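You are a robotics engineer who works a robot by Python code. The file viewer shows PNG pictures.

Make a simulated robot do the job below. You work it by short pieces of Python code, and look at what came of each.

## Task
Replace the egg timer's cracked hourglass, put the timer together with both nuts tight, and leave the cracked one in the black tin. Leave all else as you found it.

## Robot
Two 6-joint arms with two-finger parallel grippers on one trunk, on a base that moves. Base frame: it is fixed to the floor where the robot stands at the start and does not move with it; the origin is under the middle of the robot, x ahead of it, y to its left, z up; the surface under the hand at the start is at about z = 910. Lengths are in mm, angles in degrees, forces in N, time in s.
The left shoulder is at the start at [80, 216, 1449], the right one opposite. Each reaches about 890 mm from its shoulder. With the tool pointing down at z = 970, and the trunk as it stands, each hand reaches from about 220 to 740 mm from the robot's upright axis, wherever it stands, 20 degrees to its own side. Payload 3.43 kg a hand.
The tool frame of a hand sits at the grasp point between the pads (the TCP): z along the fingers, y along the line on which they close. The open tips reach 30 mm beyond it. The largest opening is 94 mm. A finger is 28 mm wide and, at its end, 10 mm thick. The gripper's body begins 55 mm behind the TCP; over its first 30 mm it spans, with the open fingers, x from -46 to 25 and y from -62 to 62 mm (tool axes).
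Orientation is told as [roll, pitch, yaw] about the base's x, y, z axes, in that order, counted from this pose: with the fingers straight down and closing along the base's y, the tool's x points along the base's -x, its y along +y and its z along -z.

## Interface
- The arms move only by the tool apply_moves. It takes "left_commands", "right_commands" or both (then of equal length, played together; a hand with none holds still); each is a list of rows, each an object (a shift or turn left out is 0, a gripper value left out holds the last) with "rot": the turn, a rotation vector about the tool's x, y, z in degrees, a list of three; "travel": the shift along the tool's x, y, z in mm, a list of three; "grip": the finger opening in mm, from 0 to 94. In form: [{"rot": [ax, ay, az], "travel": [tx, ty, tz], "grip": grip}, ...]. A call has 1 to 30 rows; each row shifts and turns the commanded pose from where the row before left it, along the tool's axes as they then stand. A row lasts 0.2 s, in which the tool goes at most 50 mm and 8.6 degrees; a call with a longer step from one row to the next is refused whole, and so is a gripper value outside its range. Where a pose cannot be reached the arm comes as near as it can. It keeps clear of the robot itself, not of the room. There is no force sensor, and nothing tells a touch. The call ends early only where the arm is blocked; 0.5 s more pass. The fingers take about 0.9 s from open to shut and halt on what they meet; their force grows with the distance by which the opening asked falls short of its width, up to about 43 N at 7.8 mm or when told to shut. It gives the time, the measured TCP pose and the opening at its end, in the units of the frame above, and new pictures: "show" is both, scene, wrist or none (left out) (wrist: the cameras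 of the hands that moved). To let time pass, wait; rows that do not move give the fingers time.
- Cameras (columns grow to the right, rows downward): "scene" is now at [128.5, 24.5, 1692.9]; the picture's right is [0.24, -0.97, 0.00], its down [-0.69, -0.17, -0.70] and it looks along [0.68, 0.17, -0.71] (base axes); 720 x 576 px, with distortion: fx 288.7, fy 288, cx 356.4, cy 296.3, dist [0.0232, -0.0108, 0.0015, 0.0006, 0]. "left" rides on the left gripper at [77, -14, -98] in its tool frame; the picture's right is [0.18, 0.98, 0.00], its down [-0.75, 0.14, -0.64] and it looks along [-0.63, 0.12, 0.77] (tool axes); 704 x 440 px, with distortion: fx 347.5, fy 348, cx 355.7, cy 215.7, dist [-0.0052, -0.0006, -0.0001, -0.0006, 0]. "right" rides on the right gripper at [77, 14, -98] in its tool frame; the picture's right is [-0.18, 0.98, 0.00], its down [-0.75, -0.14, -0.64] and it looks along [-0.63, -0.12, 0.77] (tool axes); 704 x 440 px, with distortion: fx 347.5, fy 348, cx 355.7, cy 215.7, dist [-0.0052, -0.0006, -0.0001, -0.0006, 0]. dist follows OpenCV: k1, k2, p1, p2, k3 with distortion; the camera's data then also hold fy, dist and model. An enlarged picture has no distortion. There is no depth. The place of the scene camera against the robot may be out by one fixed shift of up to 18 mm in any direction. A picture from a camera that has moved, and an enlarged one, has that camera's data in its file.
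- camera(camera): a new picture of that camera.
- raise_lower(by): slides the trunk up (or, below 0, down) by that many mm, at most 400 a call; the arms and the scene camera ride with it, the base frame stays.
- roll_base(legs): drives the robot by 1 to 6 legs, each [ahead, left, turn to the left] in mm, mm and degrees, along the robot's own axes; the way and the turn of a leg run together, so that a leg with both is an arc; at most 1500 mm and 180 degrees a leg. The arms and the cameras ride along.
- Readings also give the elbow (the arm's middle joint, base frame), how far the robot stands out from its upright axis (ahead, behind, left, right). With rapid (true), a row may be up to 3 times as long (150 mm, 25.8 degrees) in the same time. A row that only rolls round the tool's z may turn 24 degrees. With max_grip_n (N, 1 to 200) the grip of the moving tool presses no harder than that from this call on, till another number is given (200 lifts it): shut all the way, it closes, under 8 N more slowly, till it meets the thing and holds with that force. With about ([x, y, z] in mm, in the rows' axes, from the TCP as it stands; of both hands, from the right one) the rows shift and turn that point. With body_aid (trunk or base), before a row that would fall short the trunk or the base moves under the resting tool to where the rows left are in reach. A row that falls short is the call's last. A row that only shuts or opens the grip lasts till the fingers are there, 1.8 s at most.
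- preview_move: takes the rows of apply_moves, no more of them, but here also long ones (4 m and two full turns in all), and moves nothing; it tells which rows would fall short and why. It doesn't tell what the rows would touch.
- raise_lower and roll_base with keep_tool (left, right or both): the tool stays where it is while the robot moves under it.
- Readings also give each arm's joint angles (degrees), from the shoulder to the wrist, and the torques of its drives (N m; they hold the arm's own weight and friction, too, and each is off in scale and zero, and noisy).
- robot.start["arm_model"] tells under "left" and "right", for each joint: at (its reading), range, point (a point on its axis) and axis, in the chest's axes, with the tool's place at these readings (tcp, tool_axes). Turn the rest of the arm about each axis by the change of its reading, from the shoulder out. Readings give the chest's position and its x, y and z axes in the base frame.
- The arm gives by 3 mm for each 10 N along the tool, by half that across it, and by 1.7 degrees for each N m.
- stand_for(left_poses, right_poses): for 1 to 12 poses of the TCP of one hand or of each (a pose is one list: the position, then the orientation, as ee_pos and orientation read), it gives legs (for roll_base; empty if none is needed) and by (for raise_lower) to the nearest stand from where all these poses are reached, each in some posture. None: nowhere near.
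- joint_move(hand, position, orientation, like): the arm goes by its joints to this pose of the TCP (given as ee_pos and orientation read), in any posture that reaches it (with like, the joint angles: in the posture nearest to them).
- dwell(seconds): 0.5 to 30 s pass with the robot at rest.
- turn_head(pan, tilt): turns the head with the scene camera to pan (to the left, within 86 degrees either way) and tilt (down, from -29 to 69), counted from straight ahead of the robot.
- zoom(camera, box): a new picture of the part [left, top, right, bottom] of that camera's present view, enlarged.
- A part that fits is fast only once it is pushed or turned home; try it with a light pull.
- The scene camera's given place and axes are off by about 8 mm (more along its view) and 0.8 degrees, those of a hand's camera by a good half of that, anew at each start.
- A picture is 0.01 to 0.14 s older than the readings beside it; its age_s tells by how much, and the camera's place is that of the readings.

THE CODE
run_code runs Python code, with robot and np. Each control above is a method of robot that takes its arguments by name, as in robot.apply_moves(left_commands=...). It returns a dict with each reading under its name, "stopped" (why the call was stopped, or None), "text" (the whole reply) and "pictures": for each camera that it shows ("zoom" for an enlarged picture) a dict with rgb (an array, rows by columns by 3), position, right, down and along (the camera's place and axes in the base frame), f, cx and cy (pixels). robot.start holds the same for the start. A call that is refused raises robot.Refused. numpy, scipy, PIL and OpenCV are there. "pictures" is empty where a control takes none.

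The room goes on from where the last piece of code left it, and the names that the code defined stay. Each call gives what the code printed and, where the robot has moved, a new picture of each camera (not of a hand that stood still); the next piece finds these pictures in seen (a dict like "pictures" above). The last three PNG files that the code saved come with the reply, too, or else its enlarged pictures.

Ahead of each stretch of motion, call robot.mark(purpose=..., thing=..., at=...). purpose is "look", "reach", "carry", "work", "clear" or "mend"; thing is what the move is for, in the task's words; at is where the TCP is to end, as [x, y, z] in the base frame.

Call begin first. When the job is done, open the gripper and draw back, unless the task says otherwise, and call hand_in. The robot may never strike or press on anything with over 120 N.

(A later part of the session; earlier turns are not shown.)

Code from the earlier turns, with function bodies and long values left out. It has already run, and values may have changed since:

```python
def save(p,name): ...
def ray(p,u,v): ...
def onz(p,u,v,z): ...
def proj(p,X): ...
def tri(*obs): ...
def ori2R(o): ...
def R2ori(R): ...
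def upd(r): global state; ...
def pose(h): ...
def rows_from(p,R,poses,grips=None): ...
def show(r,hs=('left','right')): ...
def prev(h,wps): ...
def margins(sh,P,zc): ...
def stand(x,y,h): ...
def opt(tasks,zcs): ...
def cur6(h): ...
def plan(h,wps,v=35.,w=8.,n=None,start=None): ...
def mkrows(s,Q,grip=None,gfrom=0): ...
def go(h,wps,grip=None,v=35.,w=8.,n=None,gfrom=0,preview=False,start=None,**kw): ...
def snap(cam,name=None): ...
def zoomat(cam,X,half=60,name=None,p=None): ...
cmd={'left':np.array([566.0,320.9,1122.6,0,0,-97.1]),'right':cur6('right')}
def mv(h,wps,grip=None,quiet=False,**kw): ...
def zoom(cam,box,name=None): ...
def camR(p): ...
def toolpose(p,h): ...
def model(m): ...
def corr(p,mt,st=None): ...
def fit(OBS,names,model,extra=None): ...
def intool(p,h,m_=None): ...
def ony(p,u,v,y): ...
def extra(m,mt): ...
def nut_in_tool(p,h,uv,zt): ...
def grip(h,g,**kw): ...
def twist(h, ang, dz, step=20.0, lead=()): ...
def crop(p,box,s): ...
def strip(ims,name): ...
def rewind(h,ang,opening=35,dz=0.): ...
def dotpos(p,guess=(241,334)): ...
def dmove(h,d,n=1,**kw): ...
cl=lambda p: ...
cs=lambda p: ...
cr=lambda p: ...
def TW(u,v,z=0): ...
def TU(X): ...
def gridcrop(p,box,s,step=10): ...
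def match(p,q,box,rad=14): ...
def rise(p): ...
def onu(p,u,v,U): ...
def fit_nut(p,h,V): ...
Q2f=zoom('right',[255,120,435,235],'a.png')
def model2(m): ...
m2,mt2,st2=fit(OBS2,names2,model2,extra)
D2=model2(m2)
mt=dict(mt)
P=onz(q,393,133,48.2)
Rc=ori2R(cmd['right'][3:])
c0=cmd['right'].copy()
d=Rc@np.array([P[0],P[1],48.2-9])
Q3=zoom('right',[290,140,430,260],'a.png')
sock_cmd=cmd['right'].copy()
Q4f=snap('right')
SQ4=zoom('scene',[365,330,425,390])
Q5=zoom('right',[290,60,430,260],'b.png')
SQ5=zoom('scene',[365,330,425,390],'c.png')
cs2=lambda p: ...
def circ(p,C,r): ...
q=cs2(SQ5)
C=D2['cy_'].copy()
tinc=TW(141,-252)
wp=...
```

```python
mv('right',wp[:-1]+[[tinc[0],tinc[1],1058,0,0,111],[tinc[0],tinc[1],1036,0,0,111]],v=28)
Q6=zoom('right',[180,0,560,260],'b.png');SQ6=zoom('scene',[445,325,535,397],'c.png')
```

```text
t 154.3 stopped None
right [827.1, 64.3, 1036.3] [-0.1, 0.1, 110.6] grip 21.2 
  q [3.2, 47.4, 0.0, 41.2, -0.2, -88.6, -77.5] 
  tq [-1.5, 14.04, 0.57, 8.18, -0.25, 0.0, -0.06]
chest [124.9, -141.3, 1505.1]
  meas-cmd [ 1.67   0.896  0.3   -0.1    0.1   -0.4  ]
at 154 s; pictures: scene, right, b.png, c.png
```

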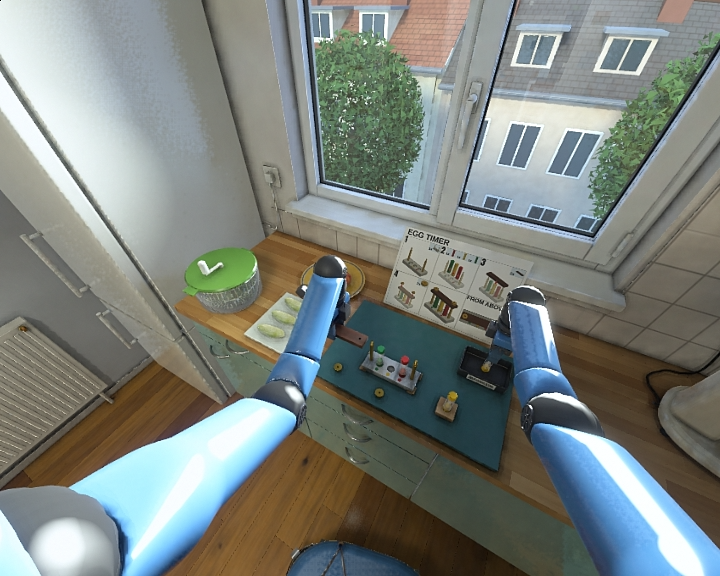

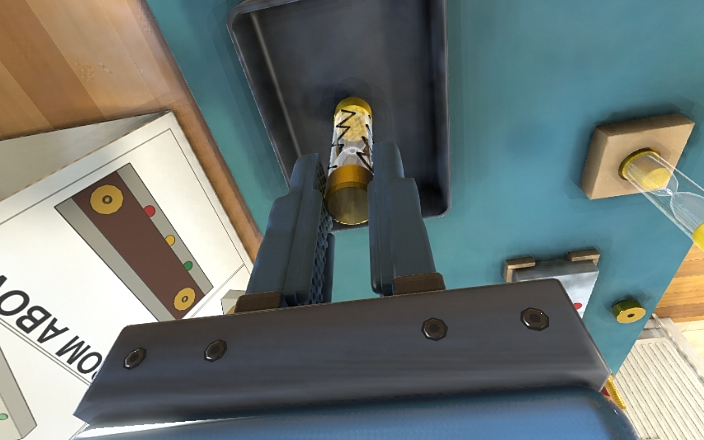

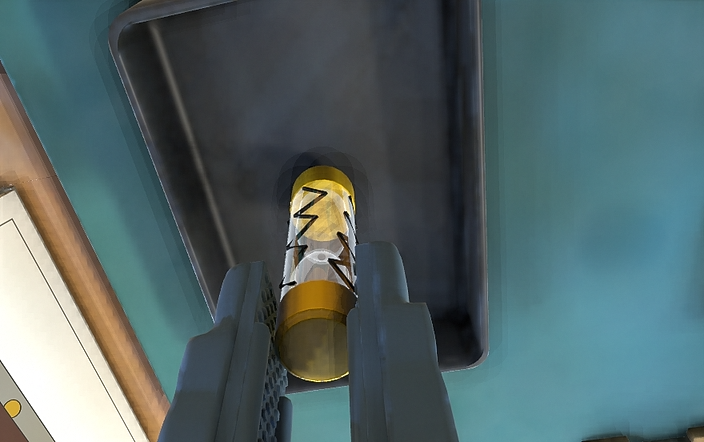

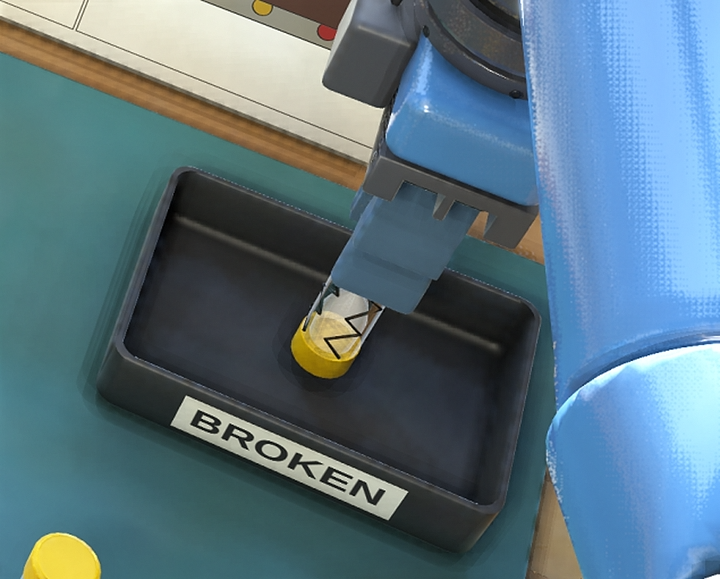

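```python
Q6n=zoom('right',[290,80,430,240])
dmove('right',[0,0,-9.5],n=3)
Q7=zoom('right',[290,80,430,240]);SQ7=zoom('scene',[445,325,535,397])
strip([crop(p,(200,0,500,442),2) for p in (Q6n,Q7)],'a.png')
strip([crop(p,(270,260,440,400),4) for p in (SQ6,SQ7)],'b.png')
print(match(SQ6,SQ7,(288,335,350,385),16),match(SQ6,SQ7,(365,150,420,200),20))
```

```text
t 155.3 stopped None
right [826.8, 62.4, 1028.2] [-0.2, 0.1, 110.6] grip 21.2 
  q [3.2, 47.9, 0.0, 38.5, -0.3, -86.2, -77.5] 
  tq [-1.61, 14.3, 1.04, 7.46, -0.15, 0.26, -0.08]
chest [124.5, -142.0, 1505.1]
  meas-cmd [ 1.37  -1.004  1.7   -0.2    0.1   -0.4  ]
(array([-7.5, 14.5]), 0.96) (array([-9.75, 19.5 ]), 0.86)
at 155 s; pictures: scene, right, a.png, b.png
```

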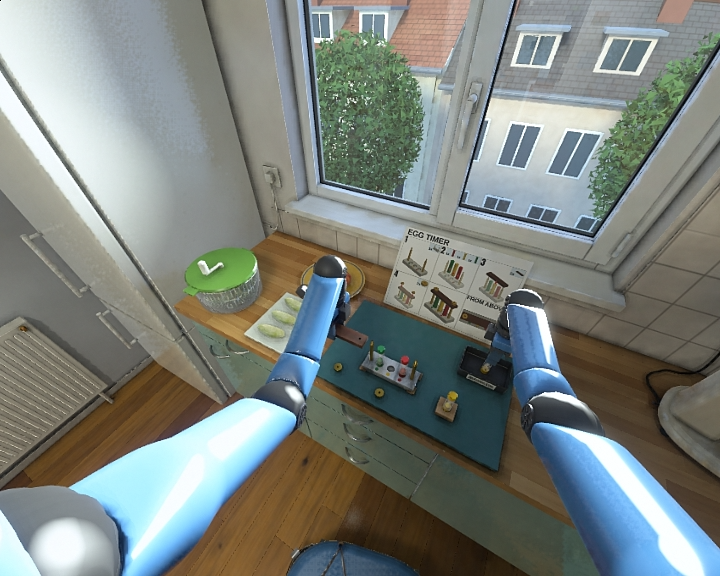

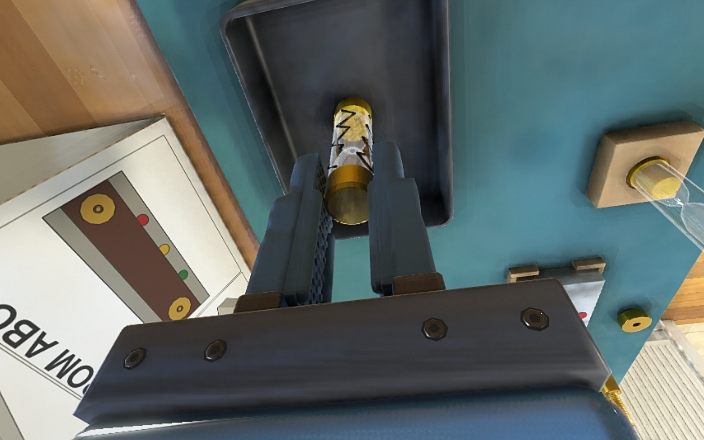

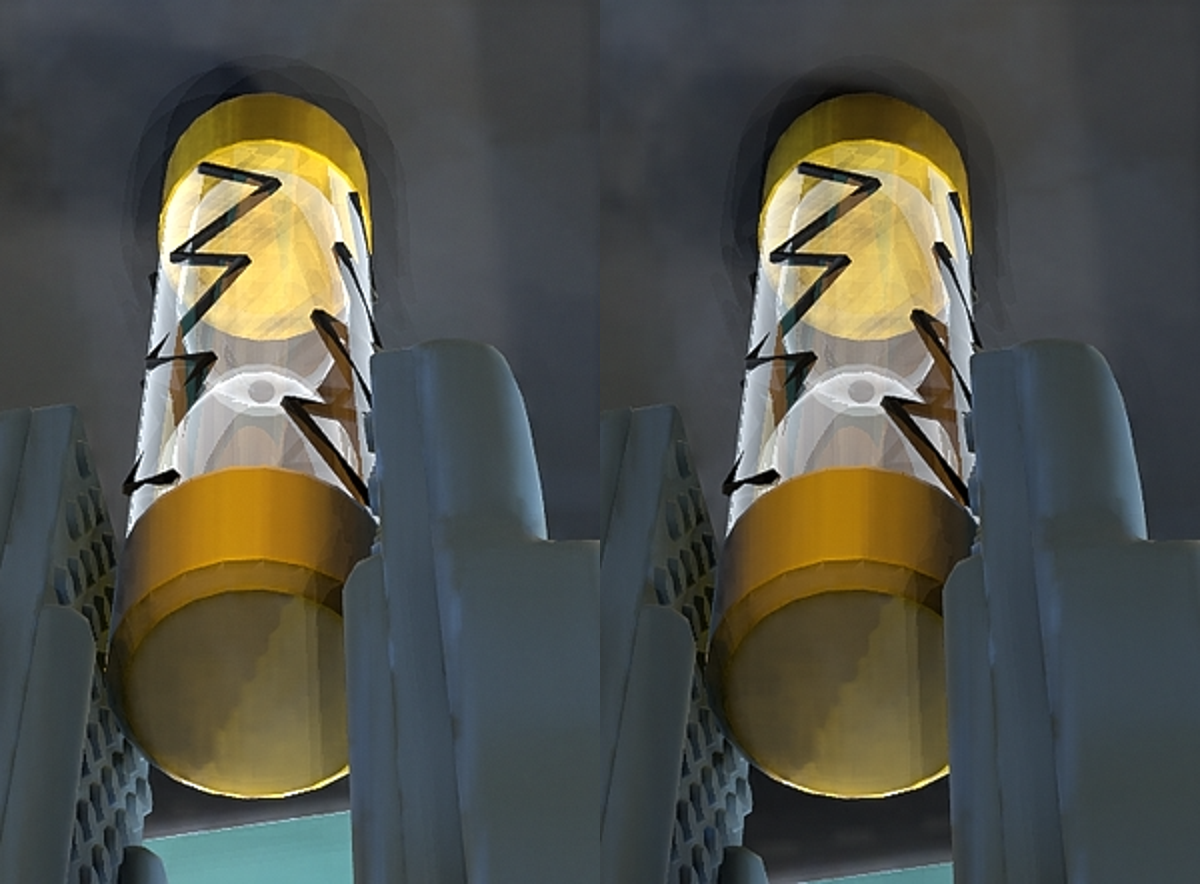

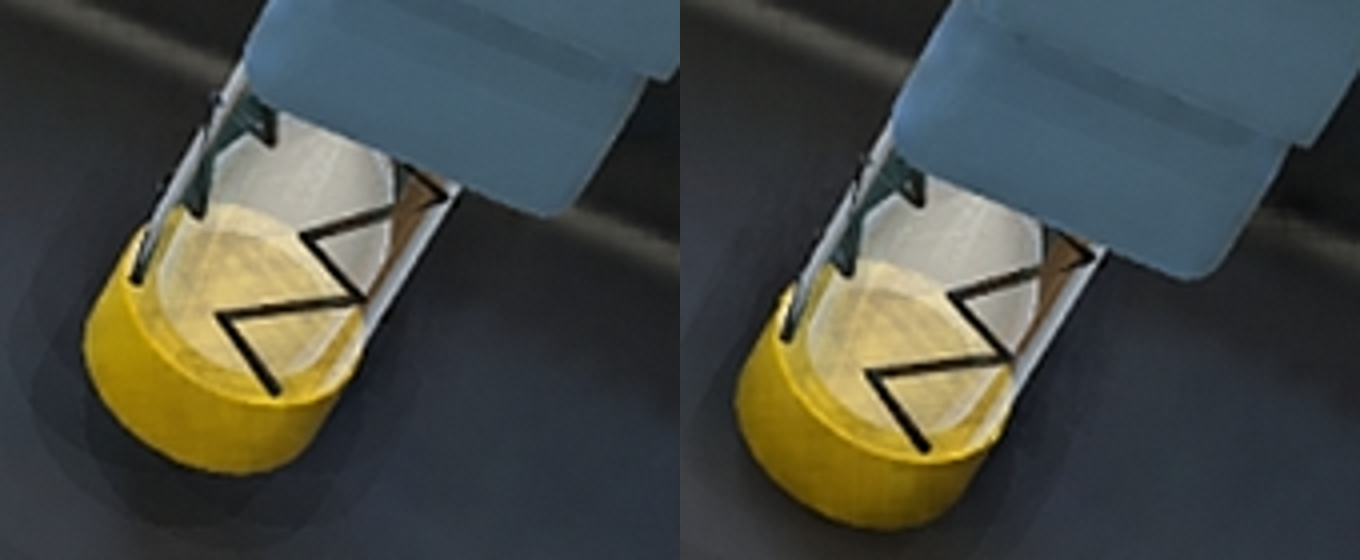

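```python
q=cs2(SQ6);print(proj(q,[tinc[0],tinc[1],930])-proj(q,[tinc[0],tinc[1],931]))
dmove('right',[0,0,-2],n=2)
SQ8=zoom('scene',[445,325,535,397])
print(match(SQ7,SQ8,(281,350,343,400),16))
```

```text
[-0.8    1.342]
t 155.8 stopped None
right [825.8, 64.2, 1027.2] [-0.3, 0.1, 110.6] grip 21.2 
  q [3.1, 47.9, 0.0, 38.4, -0.3, -86.0, -77.5] 
  tq [-0.41, 12.19, 0.63, 6.72, -0.08, 0.11, -0.15]
chest [123.7, -142.4, 1505.4]
  meas-cmd [ 0.37   0.796  2.7   -0.3    0.1   -0.4  ]
(array([-2.25, -1.75]), 0.99)
at 156 s; pictures: scene, 262_zoom.png
```

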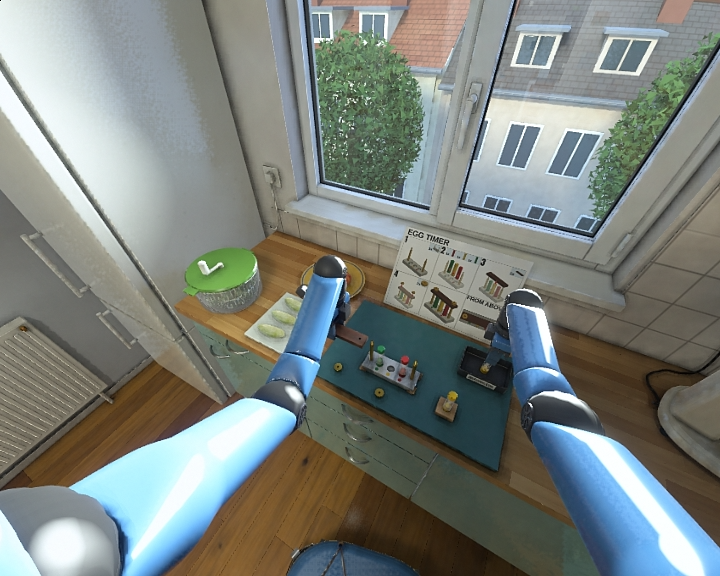

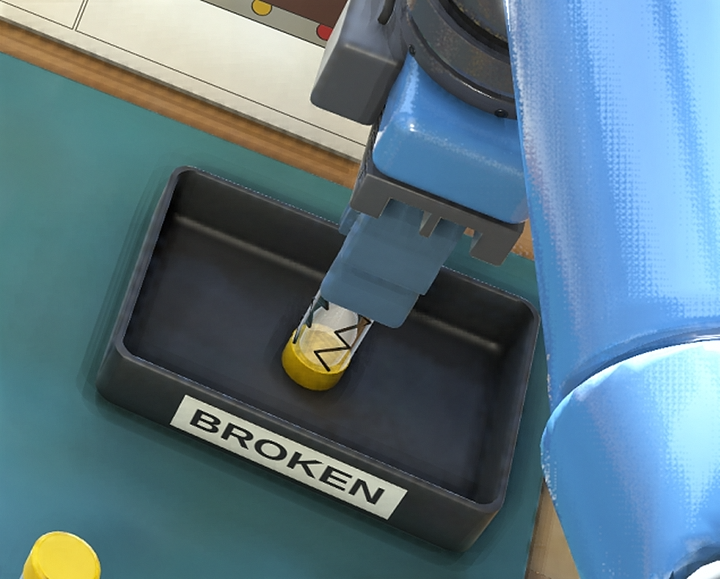

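```python
robot.mark(purpose='clear',thing='cracked hourglass',at=[float(tinc[0]),float(tinc[1]),1065])
r=upd(robot.apply_moves(right_commands=[{'travel':[0,0,-1.8]},{'grip':30.},{'grip':44.}]));cmd['right'][2]+=1.8
Q8=zoom('right',[290,80,430,240],'a.png')
sp=D2['sp']+[0.9,-0.3,0]
robot.mark(purpose='reach',thing='spare hourglass',at=[float(sp[0]),float(sp[1]),1028])
wp=[[tinc[0],tinc[1],1062,0,0,111],[790,63,1076,0,0,111],[690,64,1072,0,0,111],[sp[0],sp[1],1062,0,0,111]]
mv('right',wp,preview=True)
mv('right',wp,v=28)
Q9=zoom('right',[270,60,450,230],'b.png');SQ9=zoom('scene',[425,335,525,425],'c.png')
```

```text
7 every row is in reach
t 159.2 stopped None
right [637.5, 64.1, 1064.4] [-0.4, 0.4, 110.7] grip 44.2 
  q [-9.9, 19.6, 0.0, 94.2, -0.4, -113.6, -64.6] 
  tq [-0.28, 8.64, 0.79, 7.78, 0.0, 0.05, -0.11]
chest [122.4, -143.9, 1503.6]
  meas-cmd [-0.02   0.168  2.4   -0.4    0.4   -0.3  ]
at 159 s; pictures: scene, right, a.png, b.png, c.png
```

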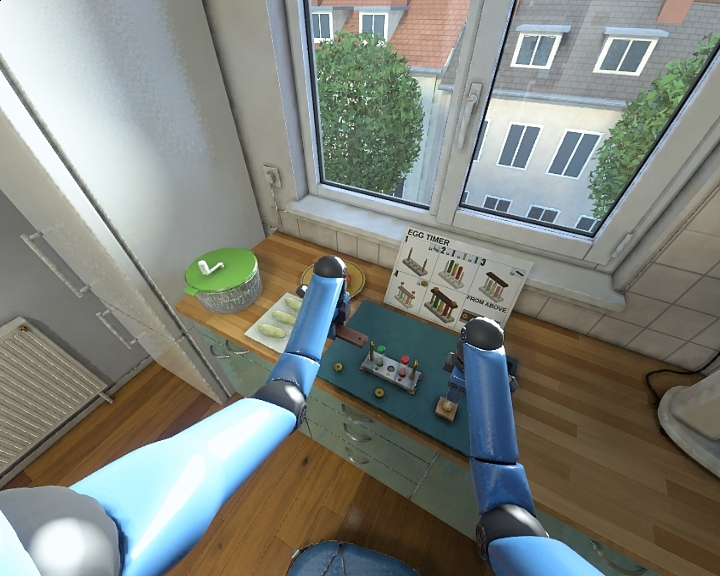

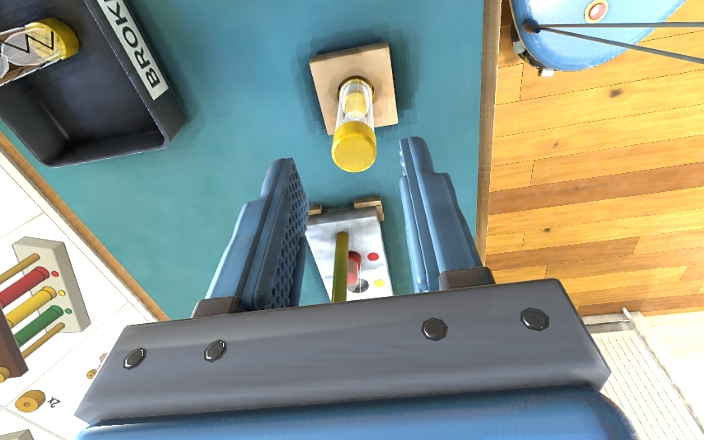

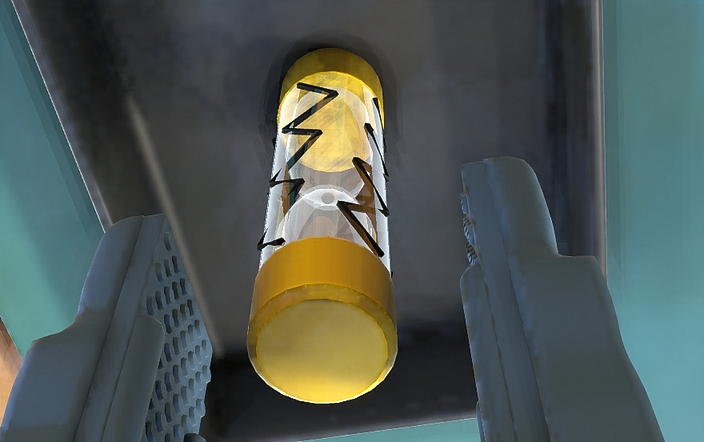

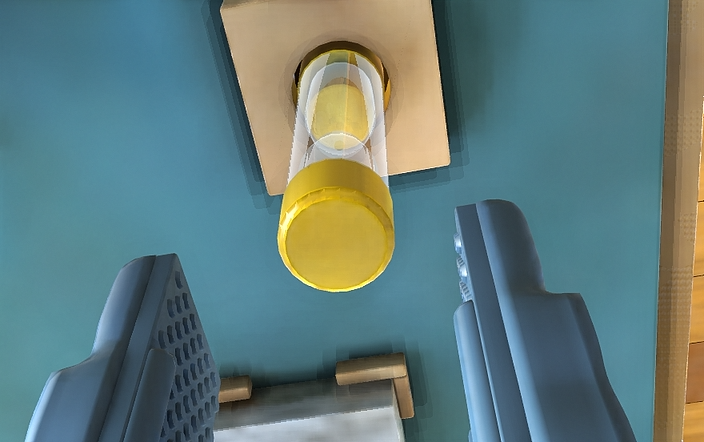

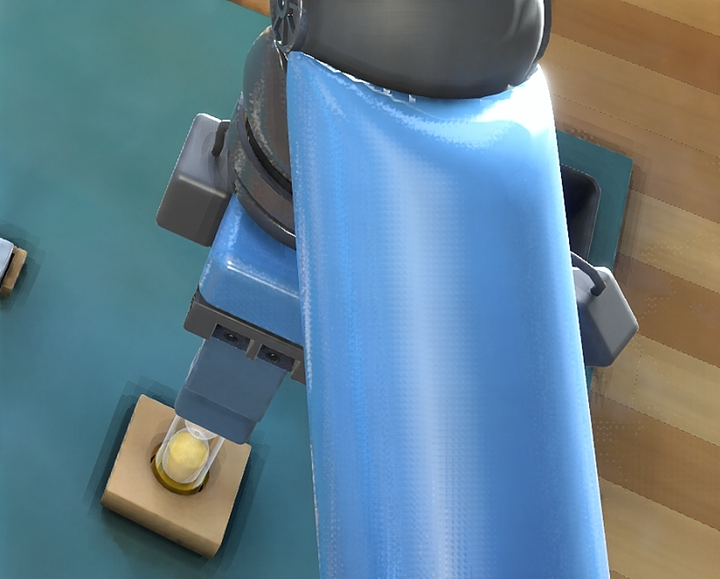

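```python
t,R=toolpose(Q9,'right');zt_=t[2]-1016.8;q=intool(Q9,'right',mt['right']);P=onz(q,335.5,247,zt_);print(t,zt_,P)
print('width',np.linalg.norm(onz(q,285,249,zt_)-onz(q,387,247,zt_)),np.linalg.norm(onz(intool(Q2f,'right',mt['right']),319,135,48.2)-onz(intool(Q2f,'right',mt['right']),468,133,48.2)))
Rc=ori2R(cmd['right'][3:]);c0=cmd['right'].copy();d=Rc@np.array([P[0],P[1],zt_-9.5])
mv('right',[[*(c0[:3]+d*[1,1,.35]),0,0,111],[*(c0[:3]+d),0,0,111]],v=12,grip=38)
Q10=zoom('right',[290,140,430,260],'a.png');Q10n=zoom('right',[290,80,430,240],'b.png')
```

```text
[ 635.747   63.365 1064.934] 48.134228327084884 [ 0.174  0.853 48.134]
width 19.089131958347235 18.834285908580807
t 160.5 stopped None
right [636.7, 63.3, 1023.4] [0.0, -0.1, 111.1] grip 38.6 
  q [-9.6, 17.9, 0.0, 89.1, -0.1, -107.0, -65.1] 
  tq [-1.14, 8.95, 0.87, 7.9, -0.17, 0.22, -0.11]
chest [123.9, -142.8, 1505.2]
  meas-cmd [-0.086 -0.164  0.034  0.    -0.1    0.1  ]
at 160 s; pictures: scene, right, a.png, b.png
```

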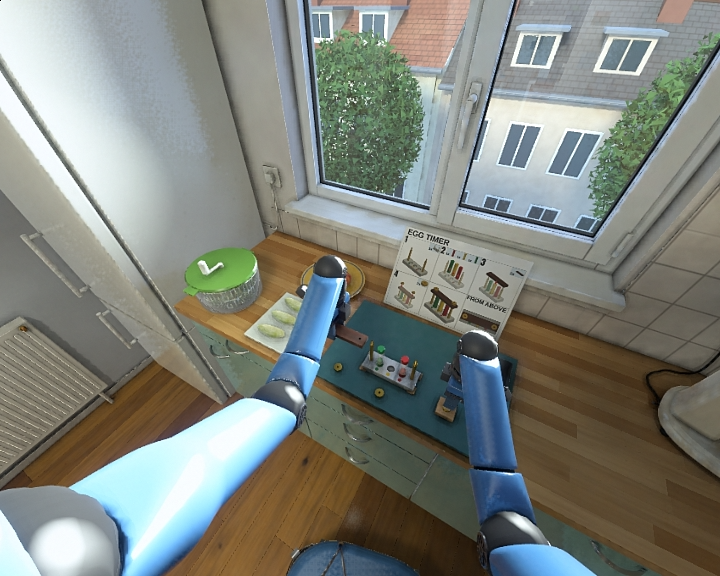

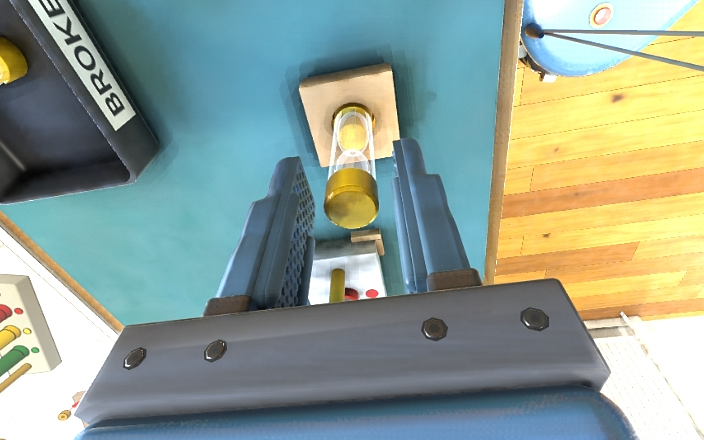

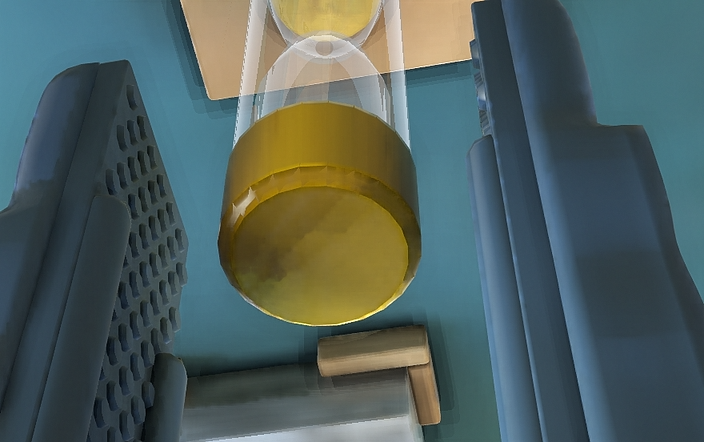

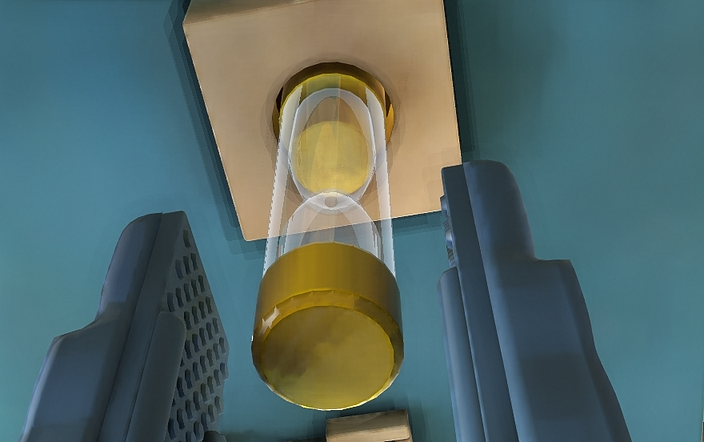

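```python
grip('right',0,max_grip_n=14)
robot.mark(purpose='carry',thing='spare hourglass',at=[float(sock_cmd[0]),float(sock_cmd[1]),1035])
c0=cmd['right'].copy()
mv('right',[[c0[0],c0[1],c0[2]+28,0,0,111]],n=4)
Q11n=zoom('right',[290,80,430,240],'a.png')
wp=[[c0[0]-8,c0[1]+10,1064,0,0,111],[*TW(-46,-90)[:2],1074,0,0,111],[*TW(-40,-12)[:2],1074,0,0,111],[*TW(-14,-1)[:2],1068,0,0,111],[sock_cmd[0],sock_cmd[1],1056.8,0,0,111]]
mv('right',wp,preview=True)
s_,Q_=plan('right',wp,v=20,start=cmd['right']);print(np.array([TU(x) for x in Q_]))
```

```text
t 162.2 stopped None
right [637.3, 62.5, 1023.7] [0.1, 0.0, 111.2] grip 20.8 
  q [-9.6, 18.1, 0.0, 88.9, -0.1, -107.2, -65.1] 
  tq [-1.31, 9.33, 1.01, 7.26, -0.15, 0.16, -0.08]
chest [123.8, -142.9, 1505.2]
t 163.5 stopped None
right [635.0, 63.9, 1050.6] [0.1, 0.0, 111.2] grip 20.9 
  q [-9.8, 19.0, 0.0, 92.3, -0.1, -111.5, -64.9] 
  tq [-0.42, 9.58, 0.65, 7.56, -0.12, 0.17, -0.18]
chest [124.0, -142.7, 1505.2]
  meas-cmd [-1.786  0.436 -0.766  0.1    0.     0.2  ]
7 every row is in reach
[[ -39.116 -171.493 1064.197]
 [ -42.287 -153.383 1068.543]
 [ -44.311 -134.8   1071.345]
 [ -45.526 -116.016 1073.091]
 [ -46.016  -97.137 1073.928]
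 [ -45.961  -78.231 1074.   ]
 [ -45.894  -59.324 1074.   ]
 [ -45.177  -40.433 1074.   ]
 [ -42.766  -21.695 1074.   ]
 [ -33.617   -6.288 1073.134]
 [ -15.974   -1.351 1068.766]
 [  -1.816   -0.175 1056.8  ]]
at 163 s; pictures: scene, right, a.png
```

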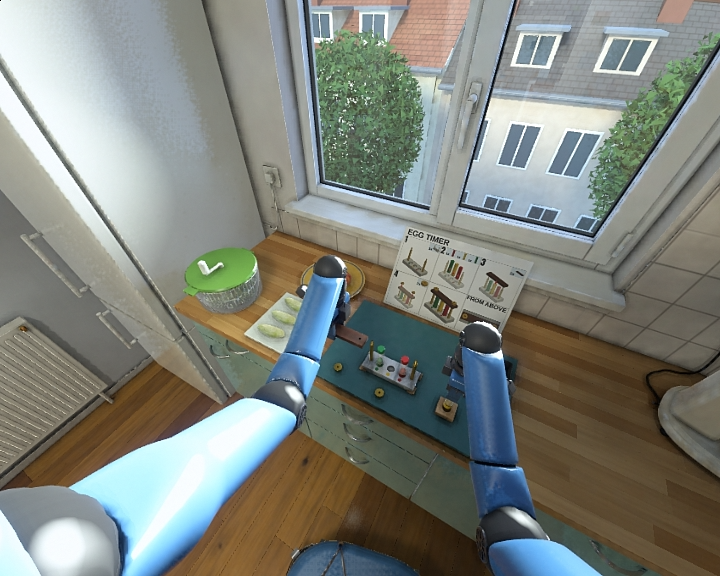

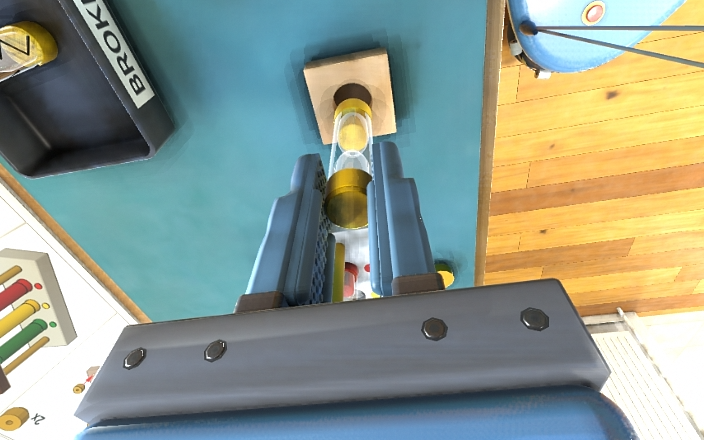

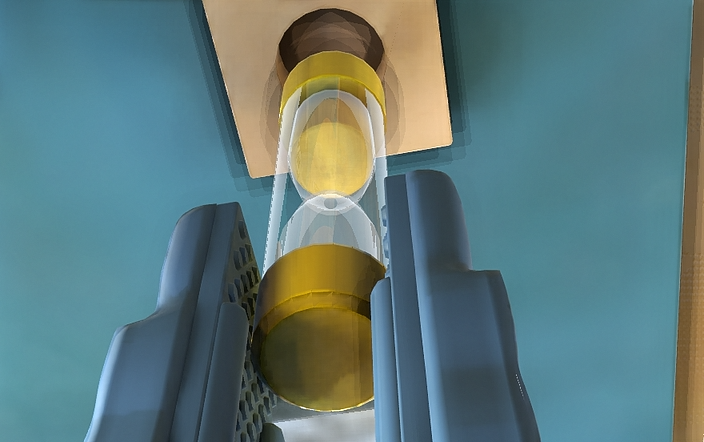

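```python
wp[-1][2]=1050
mv('right',wp,v=20)
Q12=zoom('right',[290,60,430,260],'b.png');SQ12=zoom('scene',[365,330,425,390],'c.png')
SQ12b=zoom('scene',[382,358,402,378],'a.png')
```

```text
t 166.4 stopped None
right [602.7, 247.1, 1049.1] [0.1, 0.0, 111.1] grip 20.9 
  q [-24.6, 42.3, 0.0, 53.1, 0.0, -95.5, -50.0] 
  tq [-1.2, 13.24, 0.72, 8.38, -0.19, 0.08, -0.08]
chest [123.7, -142.8, 1505.2]
  meas-cmd [ 0.861 -0.205 -0.9    0.1    0.     0.1  ]
at 166 s; pictures: scene, right, b.png, c.png, a.png
```

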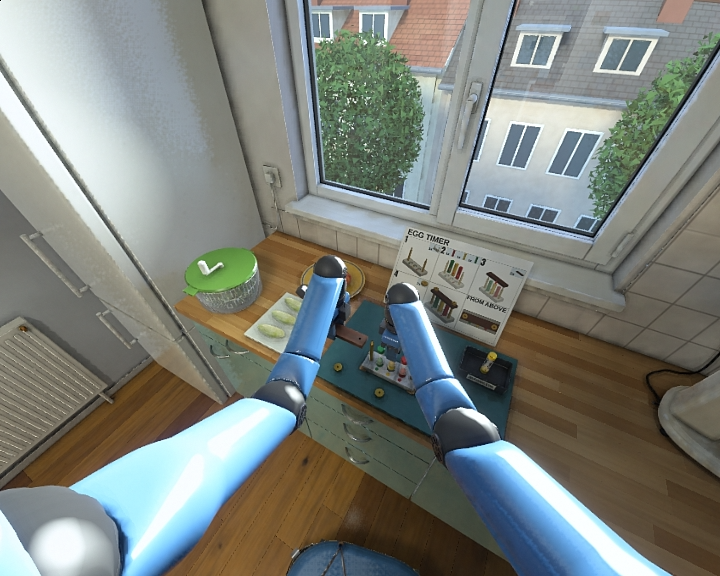

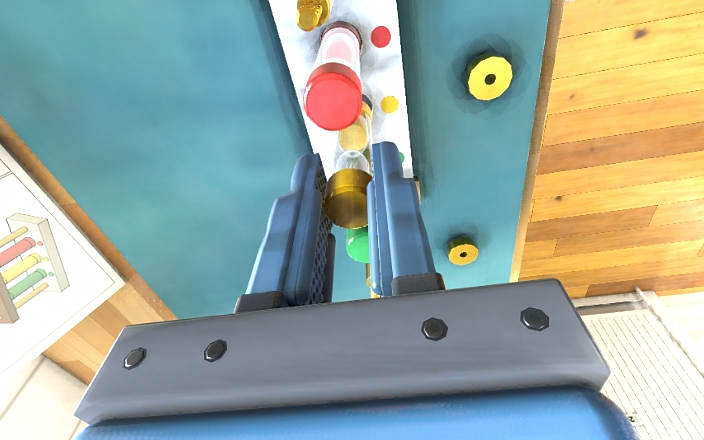

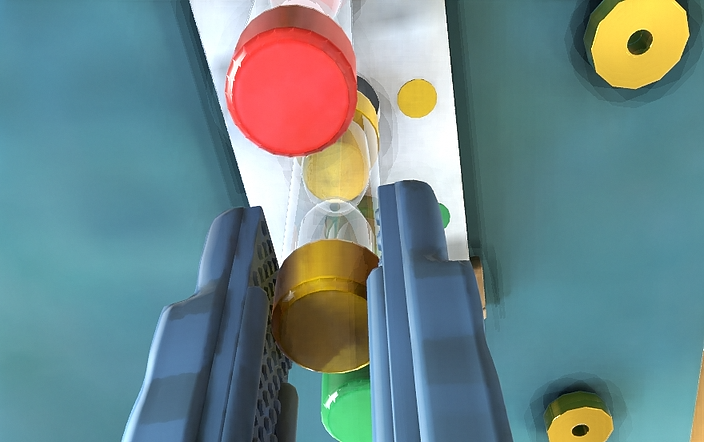

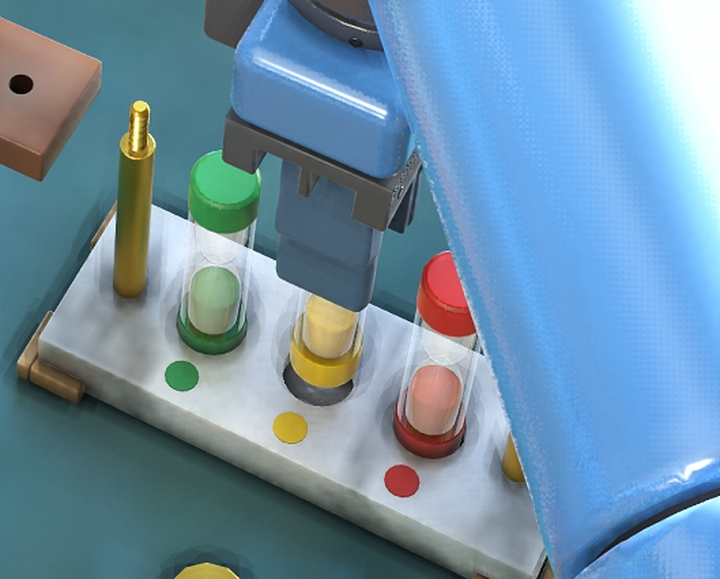

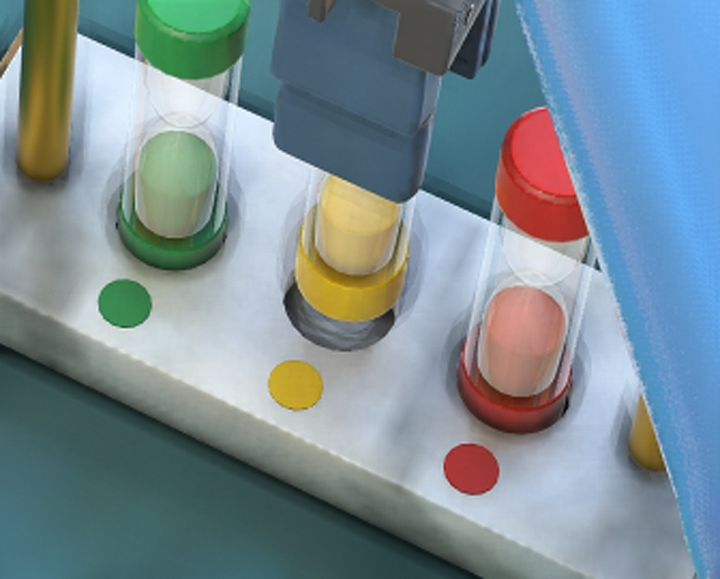

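```python
def blob(p,guess,col,rad=24):
    u,v=guess;im=p['rgb'][v-rad:v+rad,u-rad:u+rad].astype(float);yy,xx=np.mgrid[v-rad:v+rad,u-rad:u+rad]
    R_,G_,B_=im[...,0],im[...,1],im[...,2]
    s={'y':np.minimum(R_,G_)-B_,'r':R_-np.maximum(G_,B_),'g':G_-R_}[col]
    w=np.clip((s-0.3*s.max())/(0.3*s.max()),0,1)*((xx-u)**2+(yy-v)**2<rad**2)
    return np.array([(w*xx).sum(),(w*yy).sum()])/w.sum()
for n,p,g,rad,z in [('seated',Q4f,(390,112),12,92.2),('+22',Q5,(414,86),26,114.2),('now',Q12,(417,98),26,105.4)]:
    uv=blob(p,g,'y',rad);print(n,uv,onz(intool(p,'right',mt['right']),*uv,z))
for n,p,z in [('old',Q6n,99.0),('new',Q11n,96.8)]:
    im=p['rgb'].astype(float);s=np.minimum(im[...,0],im[...,1])-im[...,2]
    print(n,'neck',onz(intool(p,'right',mt['right']),*({'old':(330.5,195),'new':(330,203)}[n]),z-45))
def edge(p,row,x0,x1):
    im=p['rgb'][row,x0:x1].astype(float);s=np.minimum(im[:,0],im[:,1])-im[:,2];i=np.where(s>45)[0];return x0+i[0],x0+i[-1]
print([edge(SQ5,r_,270,380) for r_ in (335,340,345,350,355,360,365,370,375)])
print([edge(SQ12,r_,270,380) for r_ in (345,350,355,360,365,370,375,380,385)])
q=cs2(SQ12);C=np.array([601,247.7,955.]);print([proj(q,C+e)-proj(q,C) for e in np.eye(3)])
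strip([crop(p,(265,300,385,420),5) for p in (SQ4,SQ5,SQ12)],'a.png')
```

```text
seated [390.635 111.724] [-0.312 21.933 92.2  ]
+22 [413.641  85.745] [ -1.111  21.749 114.2  ]
now [416.743  98.103] [ -1.258  22.014 105.4  ]
old neck [-0.495 -0.075 54.   ]
new neck [-0.878 -0.208 51.8  ]
[(np.int64(291), np.int64(361)), (np.int64(290), np.int64(360)), (np.int64(290), np.int64(359)), (np.int64(290), np.int64(355)), (np.int64(291), np.int64(353)), (np.int64(294), np.int64(353)), (np.int64(297), np.int64(351)), (np.int64(302), np.int64(347)), (np.int64(310), np.int64(341))]
[(np.int64(291), np.int64(340)), (np.int64(291), np.int64(360)), (np.int64(291), np.int64(358)), (np.int64(292), np.int64(355)), (np.int64(293), np.int64(354)), (np.int64(295), np.int64(352)), (np.int64(299), np.int64(350)), (np.int64(305), np.int64(346)), (np.int64(315), np.int64(338))]
[array([ 2.243, -1.792]), array([-2.233, -2.128]), array([ 0.265, -1.673])]
at 166 s; pictures: a.png
```

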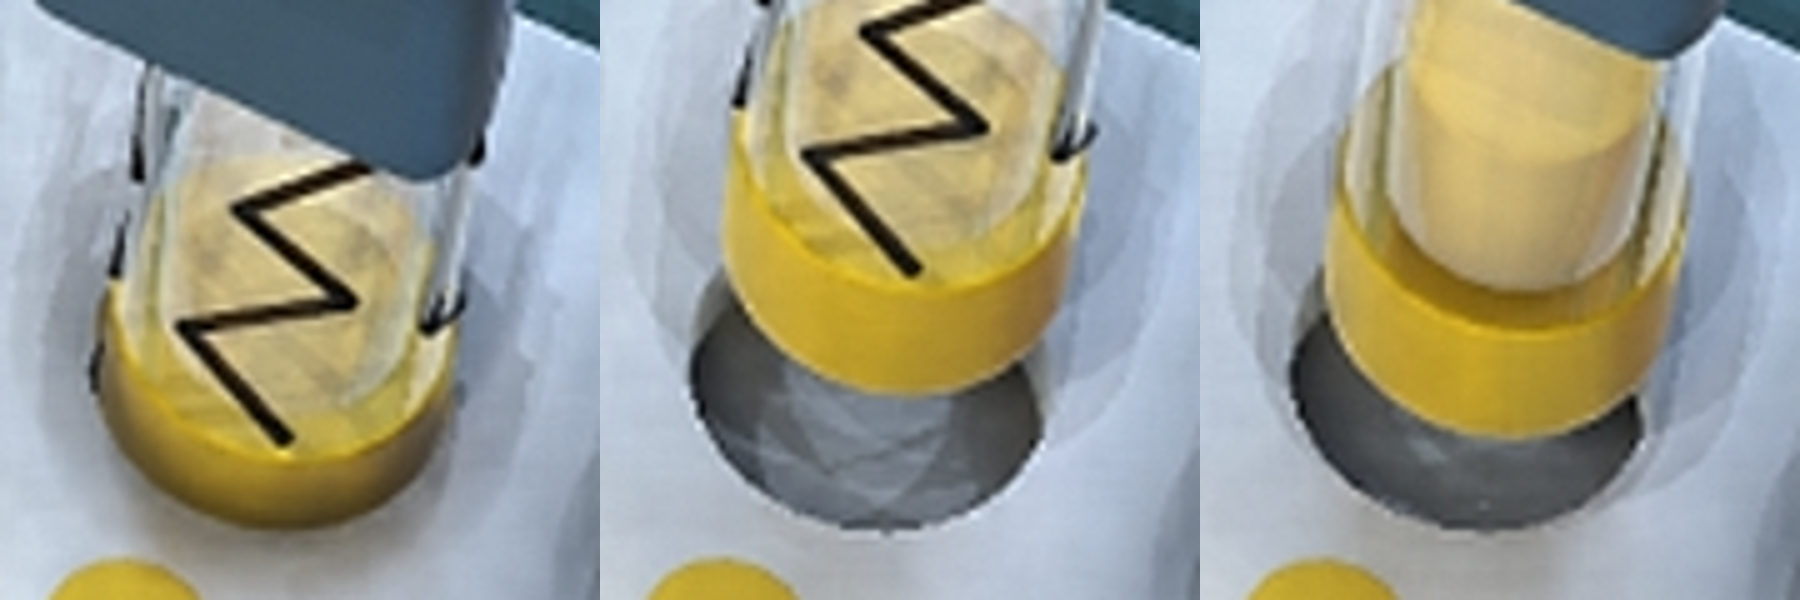

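```python
c0=cmd['right'].copy();x,y=c0[0]-0.7,c0[1]+0.65
mv('right',[[x,y,1046,0,0,111],[x,y,1036.5,0,0,111]],n=6)
SQ13=zoom('scene',[365,330,425,390],'c.png');Q13=zoom('right',[290,60,430,260],'b.png')
strip([crop(p,(265,300,385,420),5) for p in (SQ4,SQ13)],'a.png')
```

```text
t 168.1 stopped None
right [603.4, 247.0, 1036.5] [0.1, 0.0, 111.1] grip 20.9 
  q [-24.7, 42.3, 0.0, 50.7, 0.0, -93.2, -50.0] 
  tq [-0.91, 13.99, 0.52, 7.92, -0.22, 0.16, -0.06]
chest [124.0, -142.7, 1505.2]
  meas-cmd [ 2.261 -0.955  0.     0.1    0.     0.1  ]
at 168 s; pictures: scene, right, c.png, b.png, a.png
```

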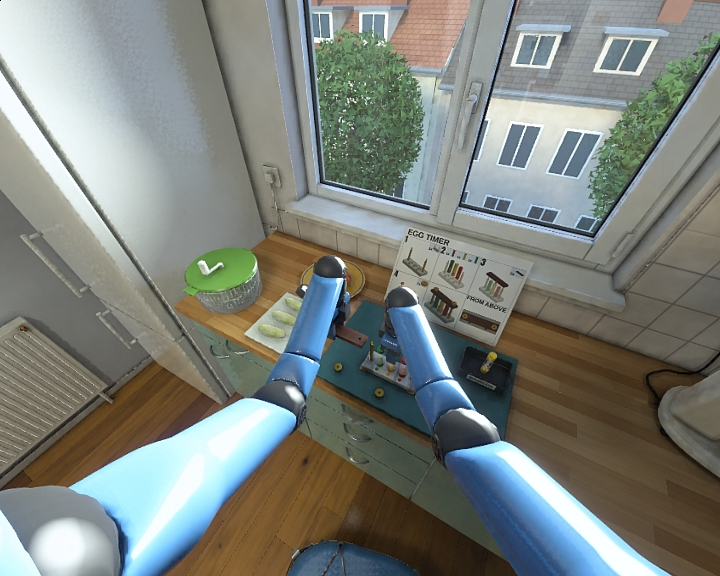

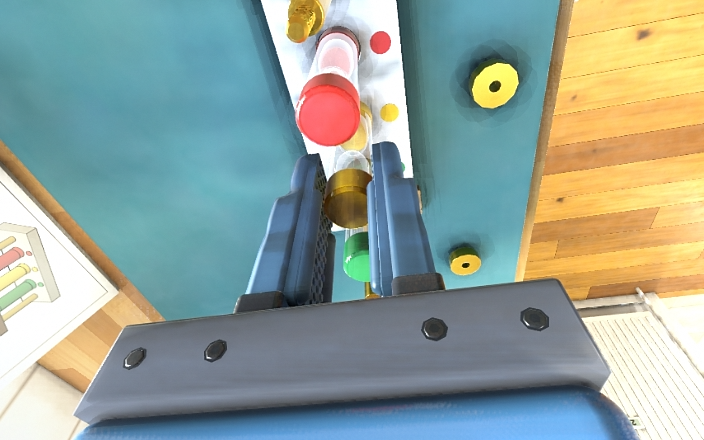

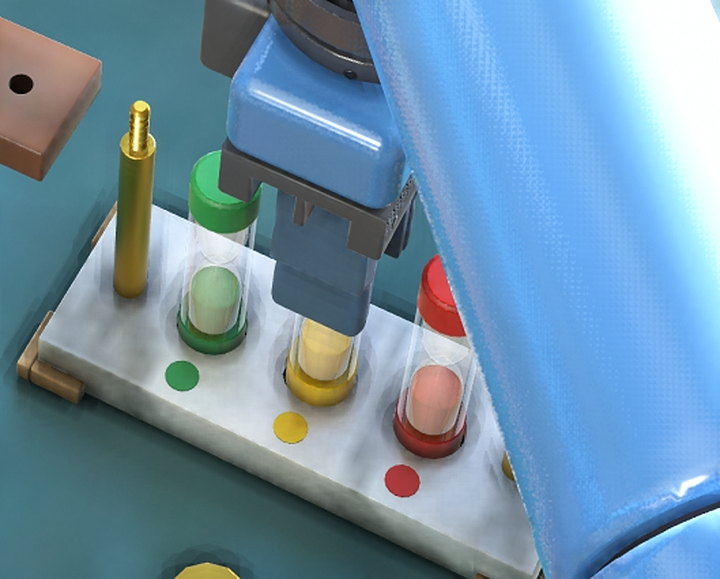

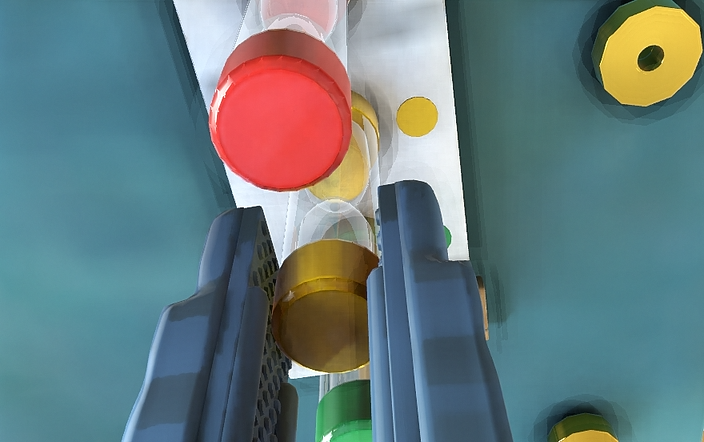

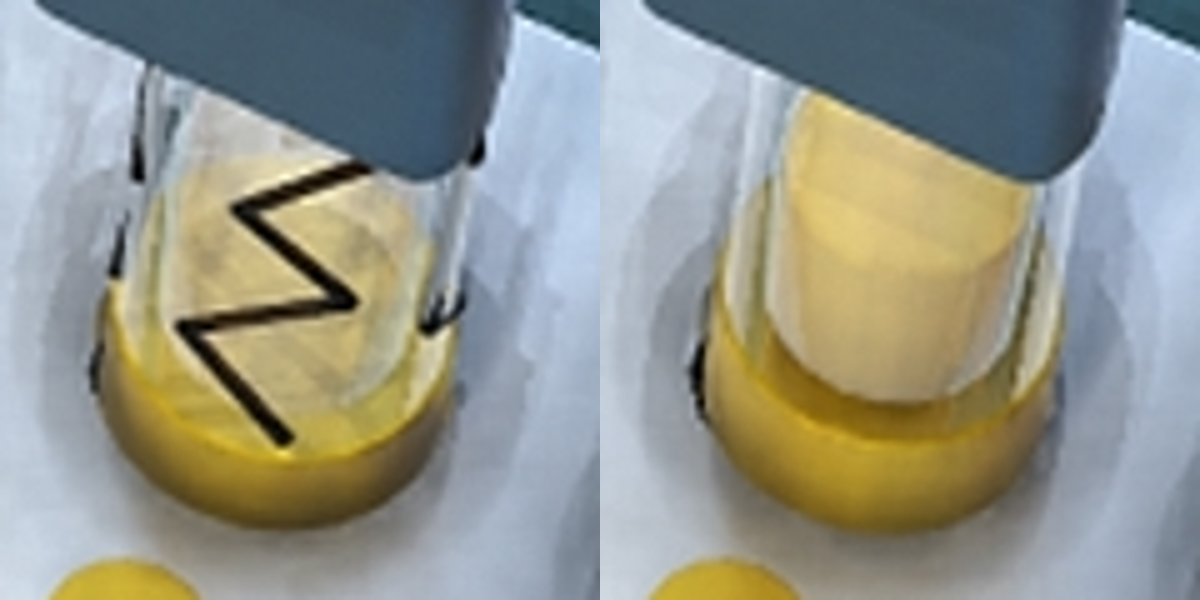

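```python
dmove('right',[-0.2,0.2,-3.3],n=2)
SQ14=zoom('scene',[365,330,425,390])
robot.mark(purpose='clear',thing='spare hourglass',at=[600,20,1060])
r=upd(robot.apply_moves(right_commands=[{'travel':[0,0,-1.0]},{'grip':30.},{'grip':44.}]));cmd['right'][2]+=1.0
Q15=zoom('right',[290,140,430,260],'b.png');SQ15=zoom('scene',[365,330,425,390])
strip([crop(p,(265,300,385,420),4) for p in (SQ4,SQ14,SQ15)],'a.png')
```

```text
t 169.0 stopped None
right [601.5, 247.7, 1032.9] [0.0, 0.0, 111.1] grip 20.9 
  q [-24.8, 42.3, 0.0, 50.3, -0.1, -92.6, -49.9] 
  tq [-1.76, 12.83, 0.82, 7.88, -0.02, -0.1, -0.08]
chest [124.1, -142.7, 1505.2]
  meas-cmd [ 0.561 -0.455 -0.3    0.     0.     0.1  ]
at 170 s; pictures: scene, right, b.png, a.png
```

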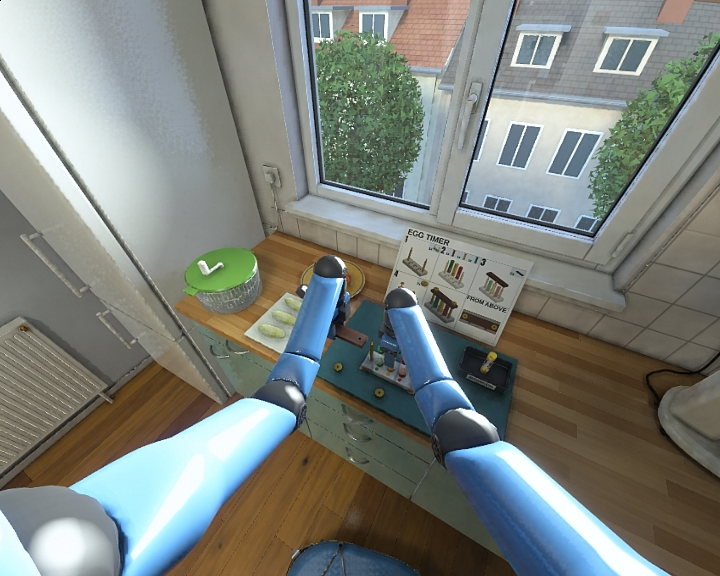

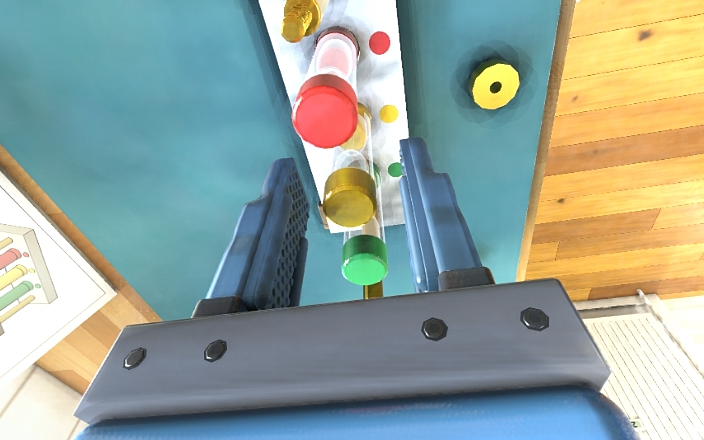

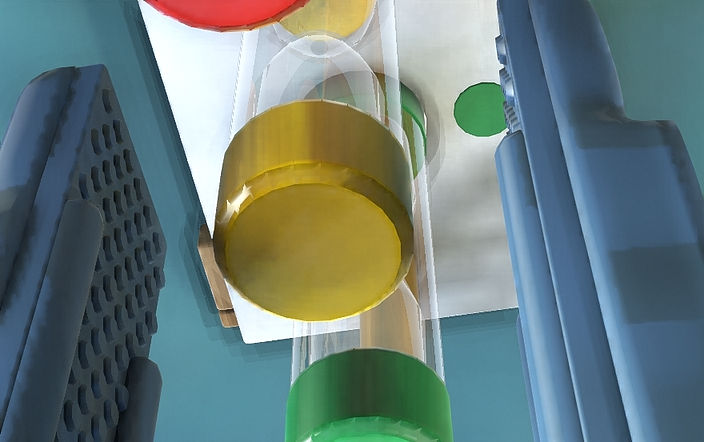

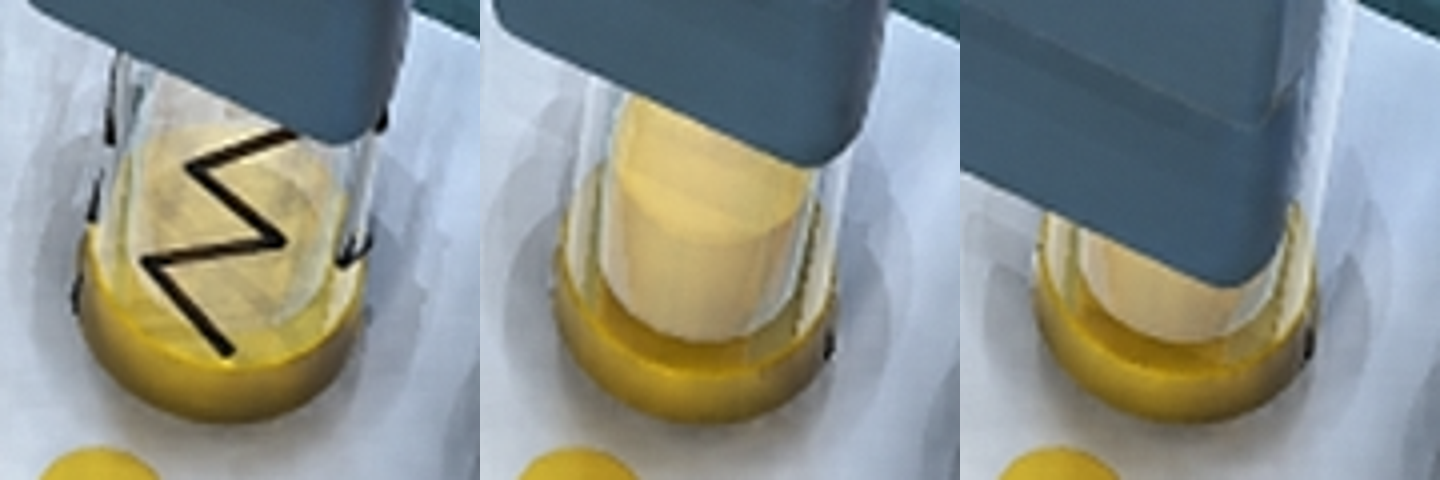

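```python
c0=cmd['right'].copy();park=TW(-125,-245)
wp=[[c0[0],c0[1],1078,0,0,111],[*TW(-30,-55)[:2],1092,0,-10,106],[*TW(-85,-165)[:2],1078,0,-32,96],[park[0],park[1],1052,0,-48,89]]
mv('right',wp,preview=True)
s_,Q_=plan('right',wp,v=32,start=cmd['right']);print(np.array([TU(x) for x in Q_]))
```

```text
10 every row is in reach
[[  -2.352    0.941 1063.898]
 [  -8.044  -10.6   1085.567]
 [ -20.98   -36.791 1090.754]
 [ -34.153  -63.353 1091.877]
 [ -47.383  -89.873 1090.066]
 [ -60.585 -116.25  1086.631]
 [ -73.739 -142.502 1082.189]
 [ -86.846 -168.693 1077.274]
 [ -99.786 -194.572 1070.622]
 [-112.484 -219.969 1061.935]
 [-125.    -245.    1052.   ]]
at 170 s; pictures: scene
```

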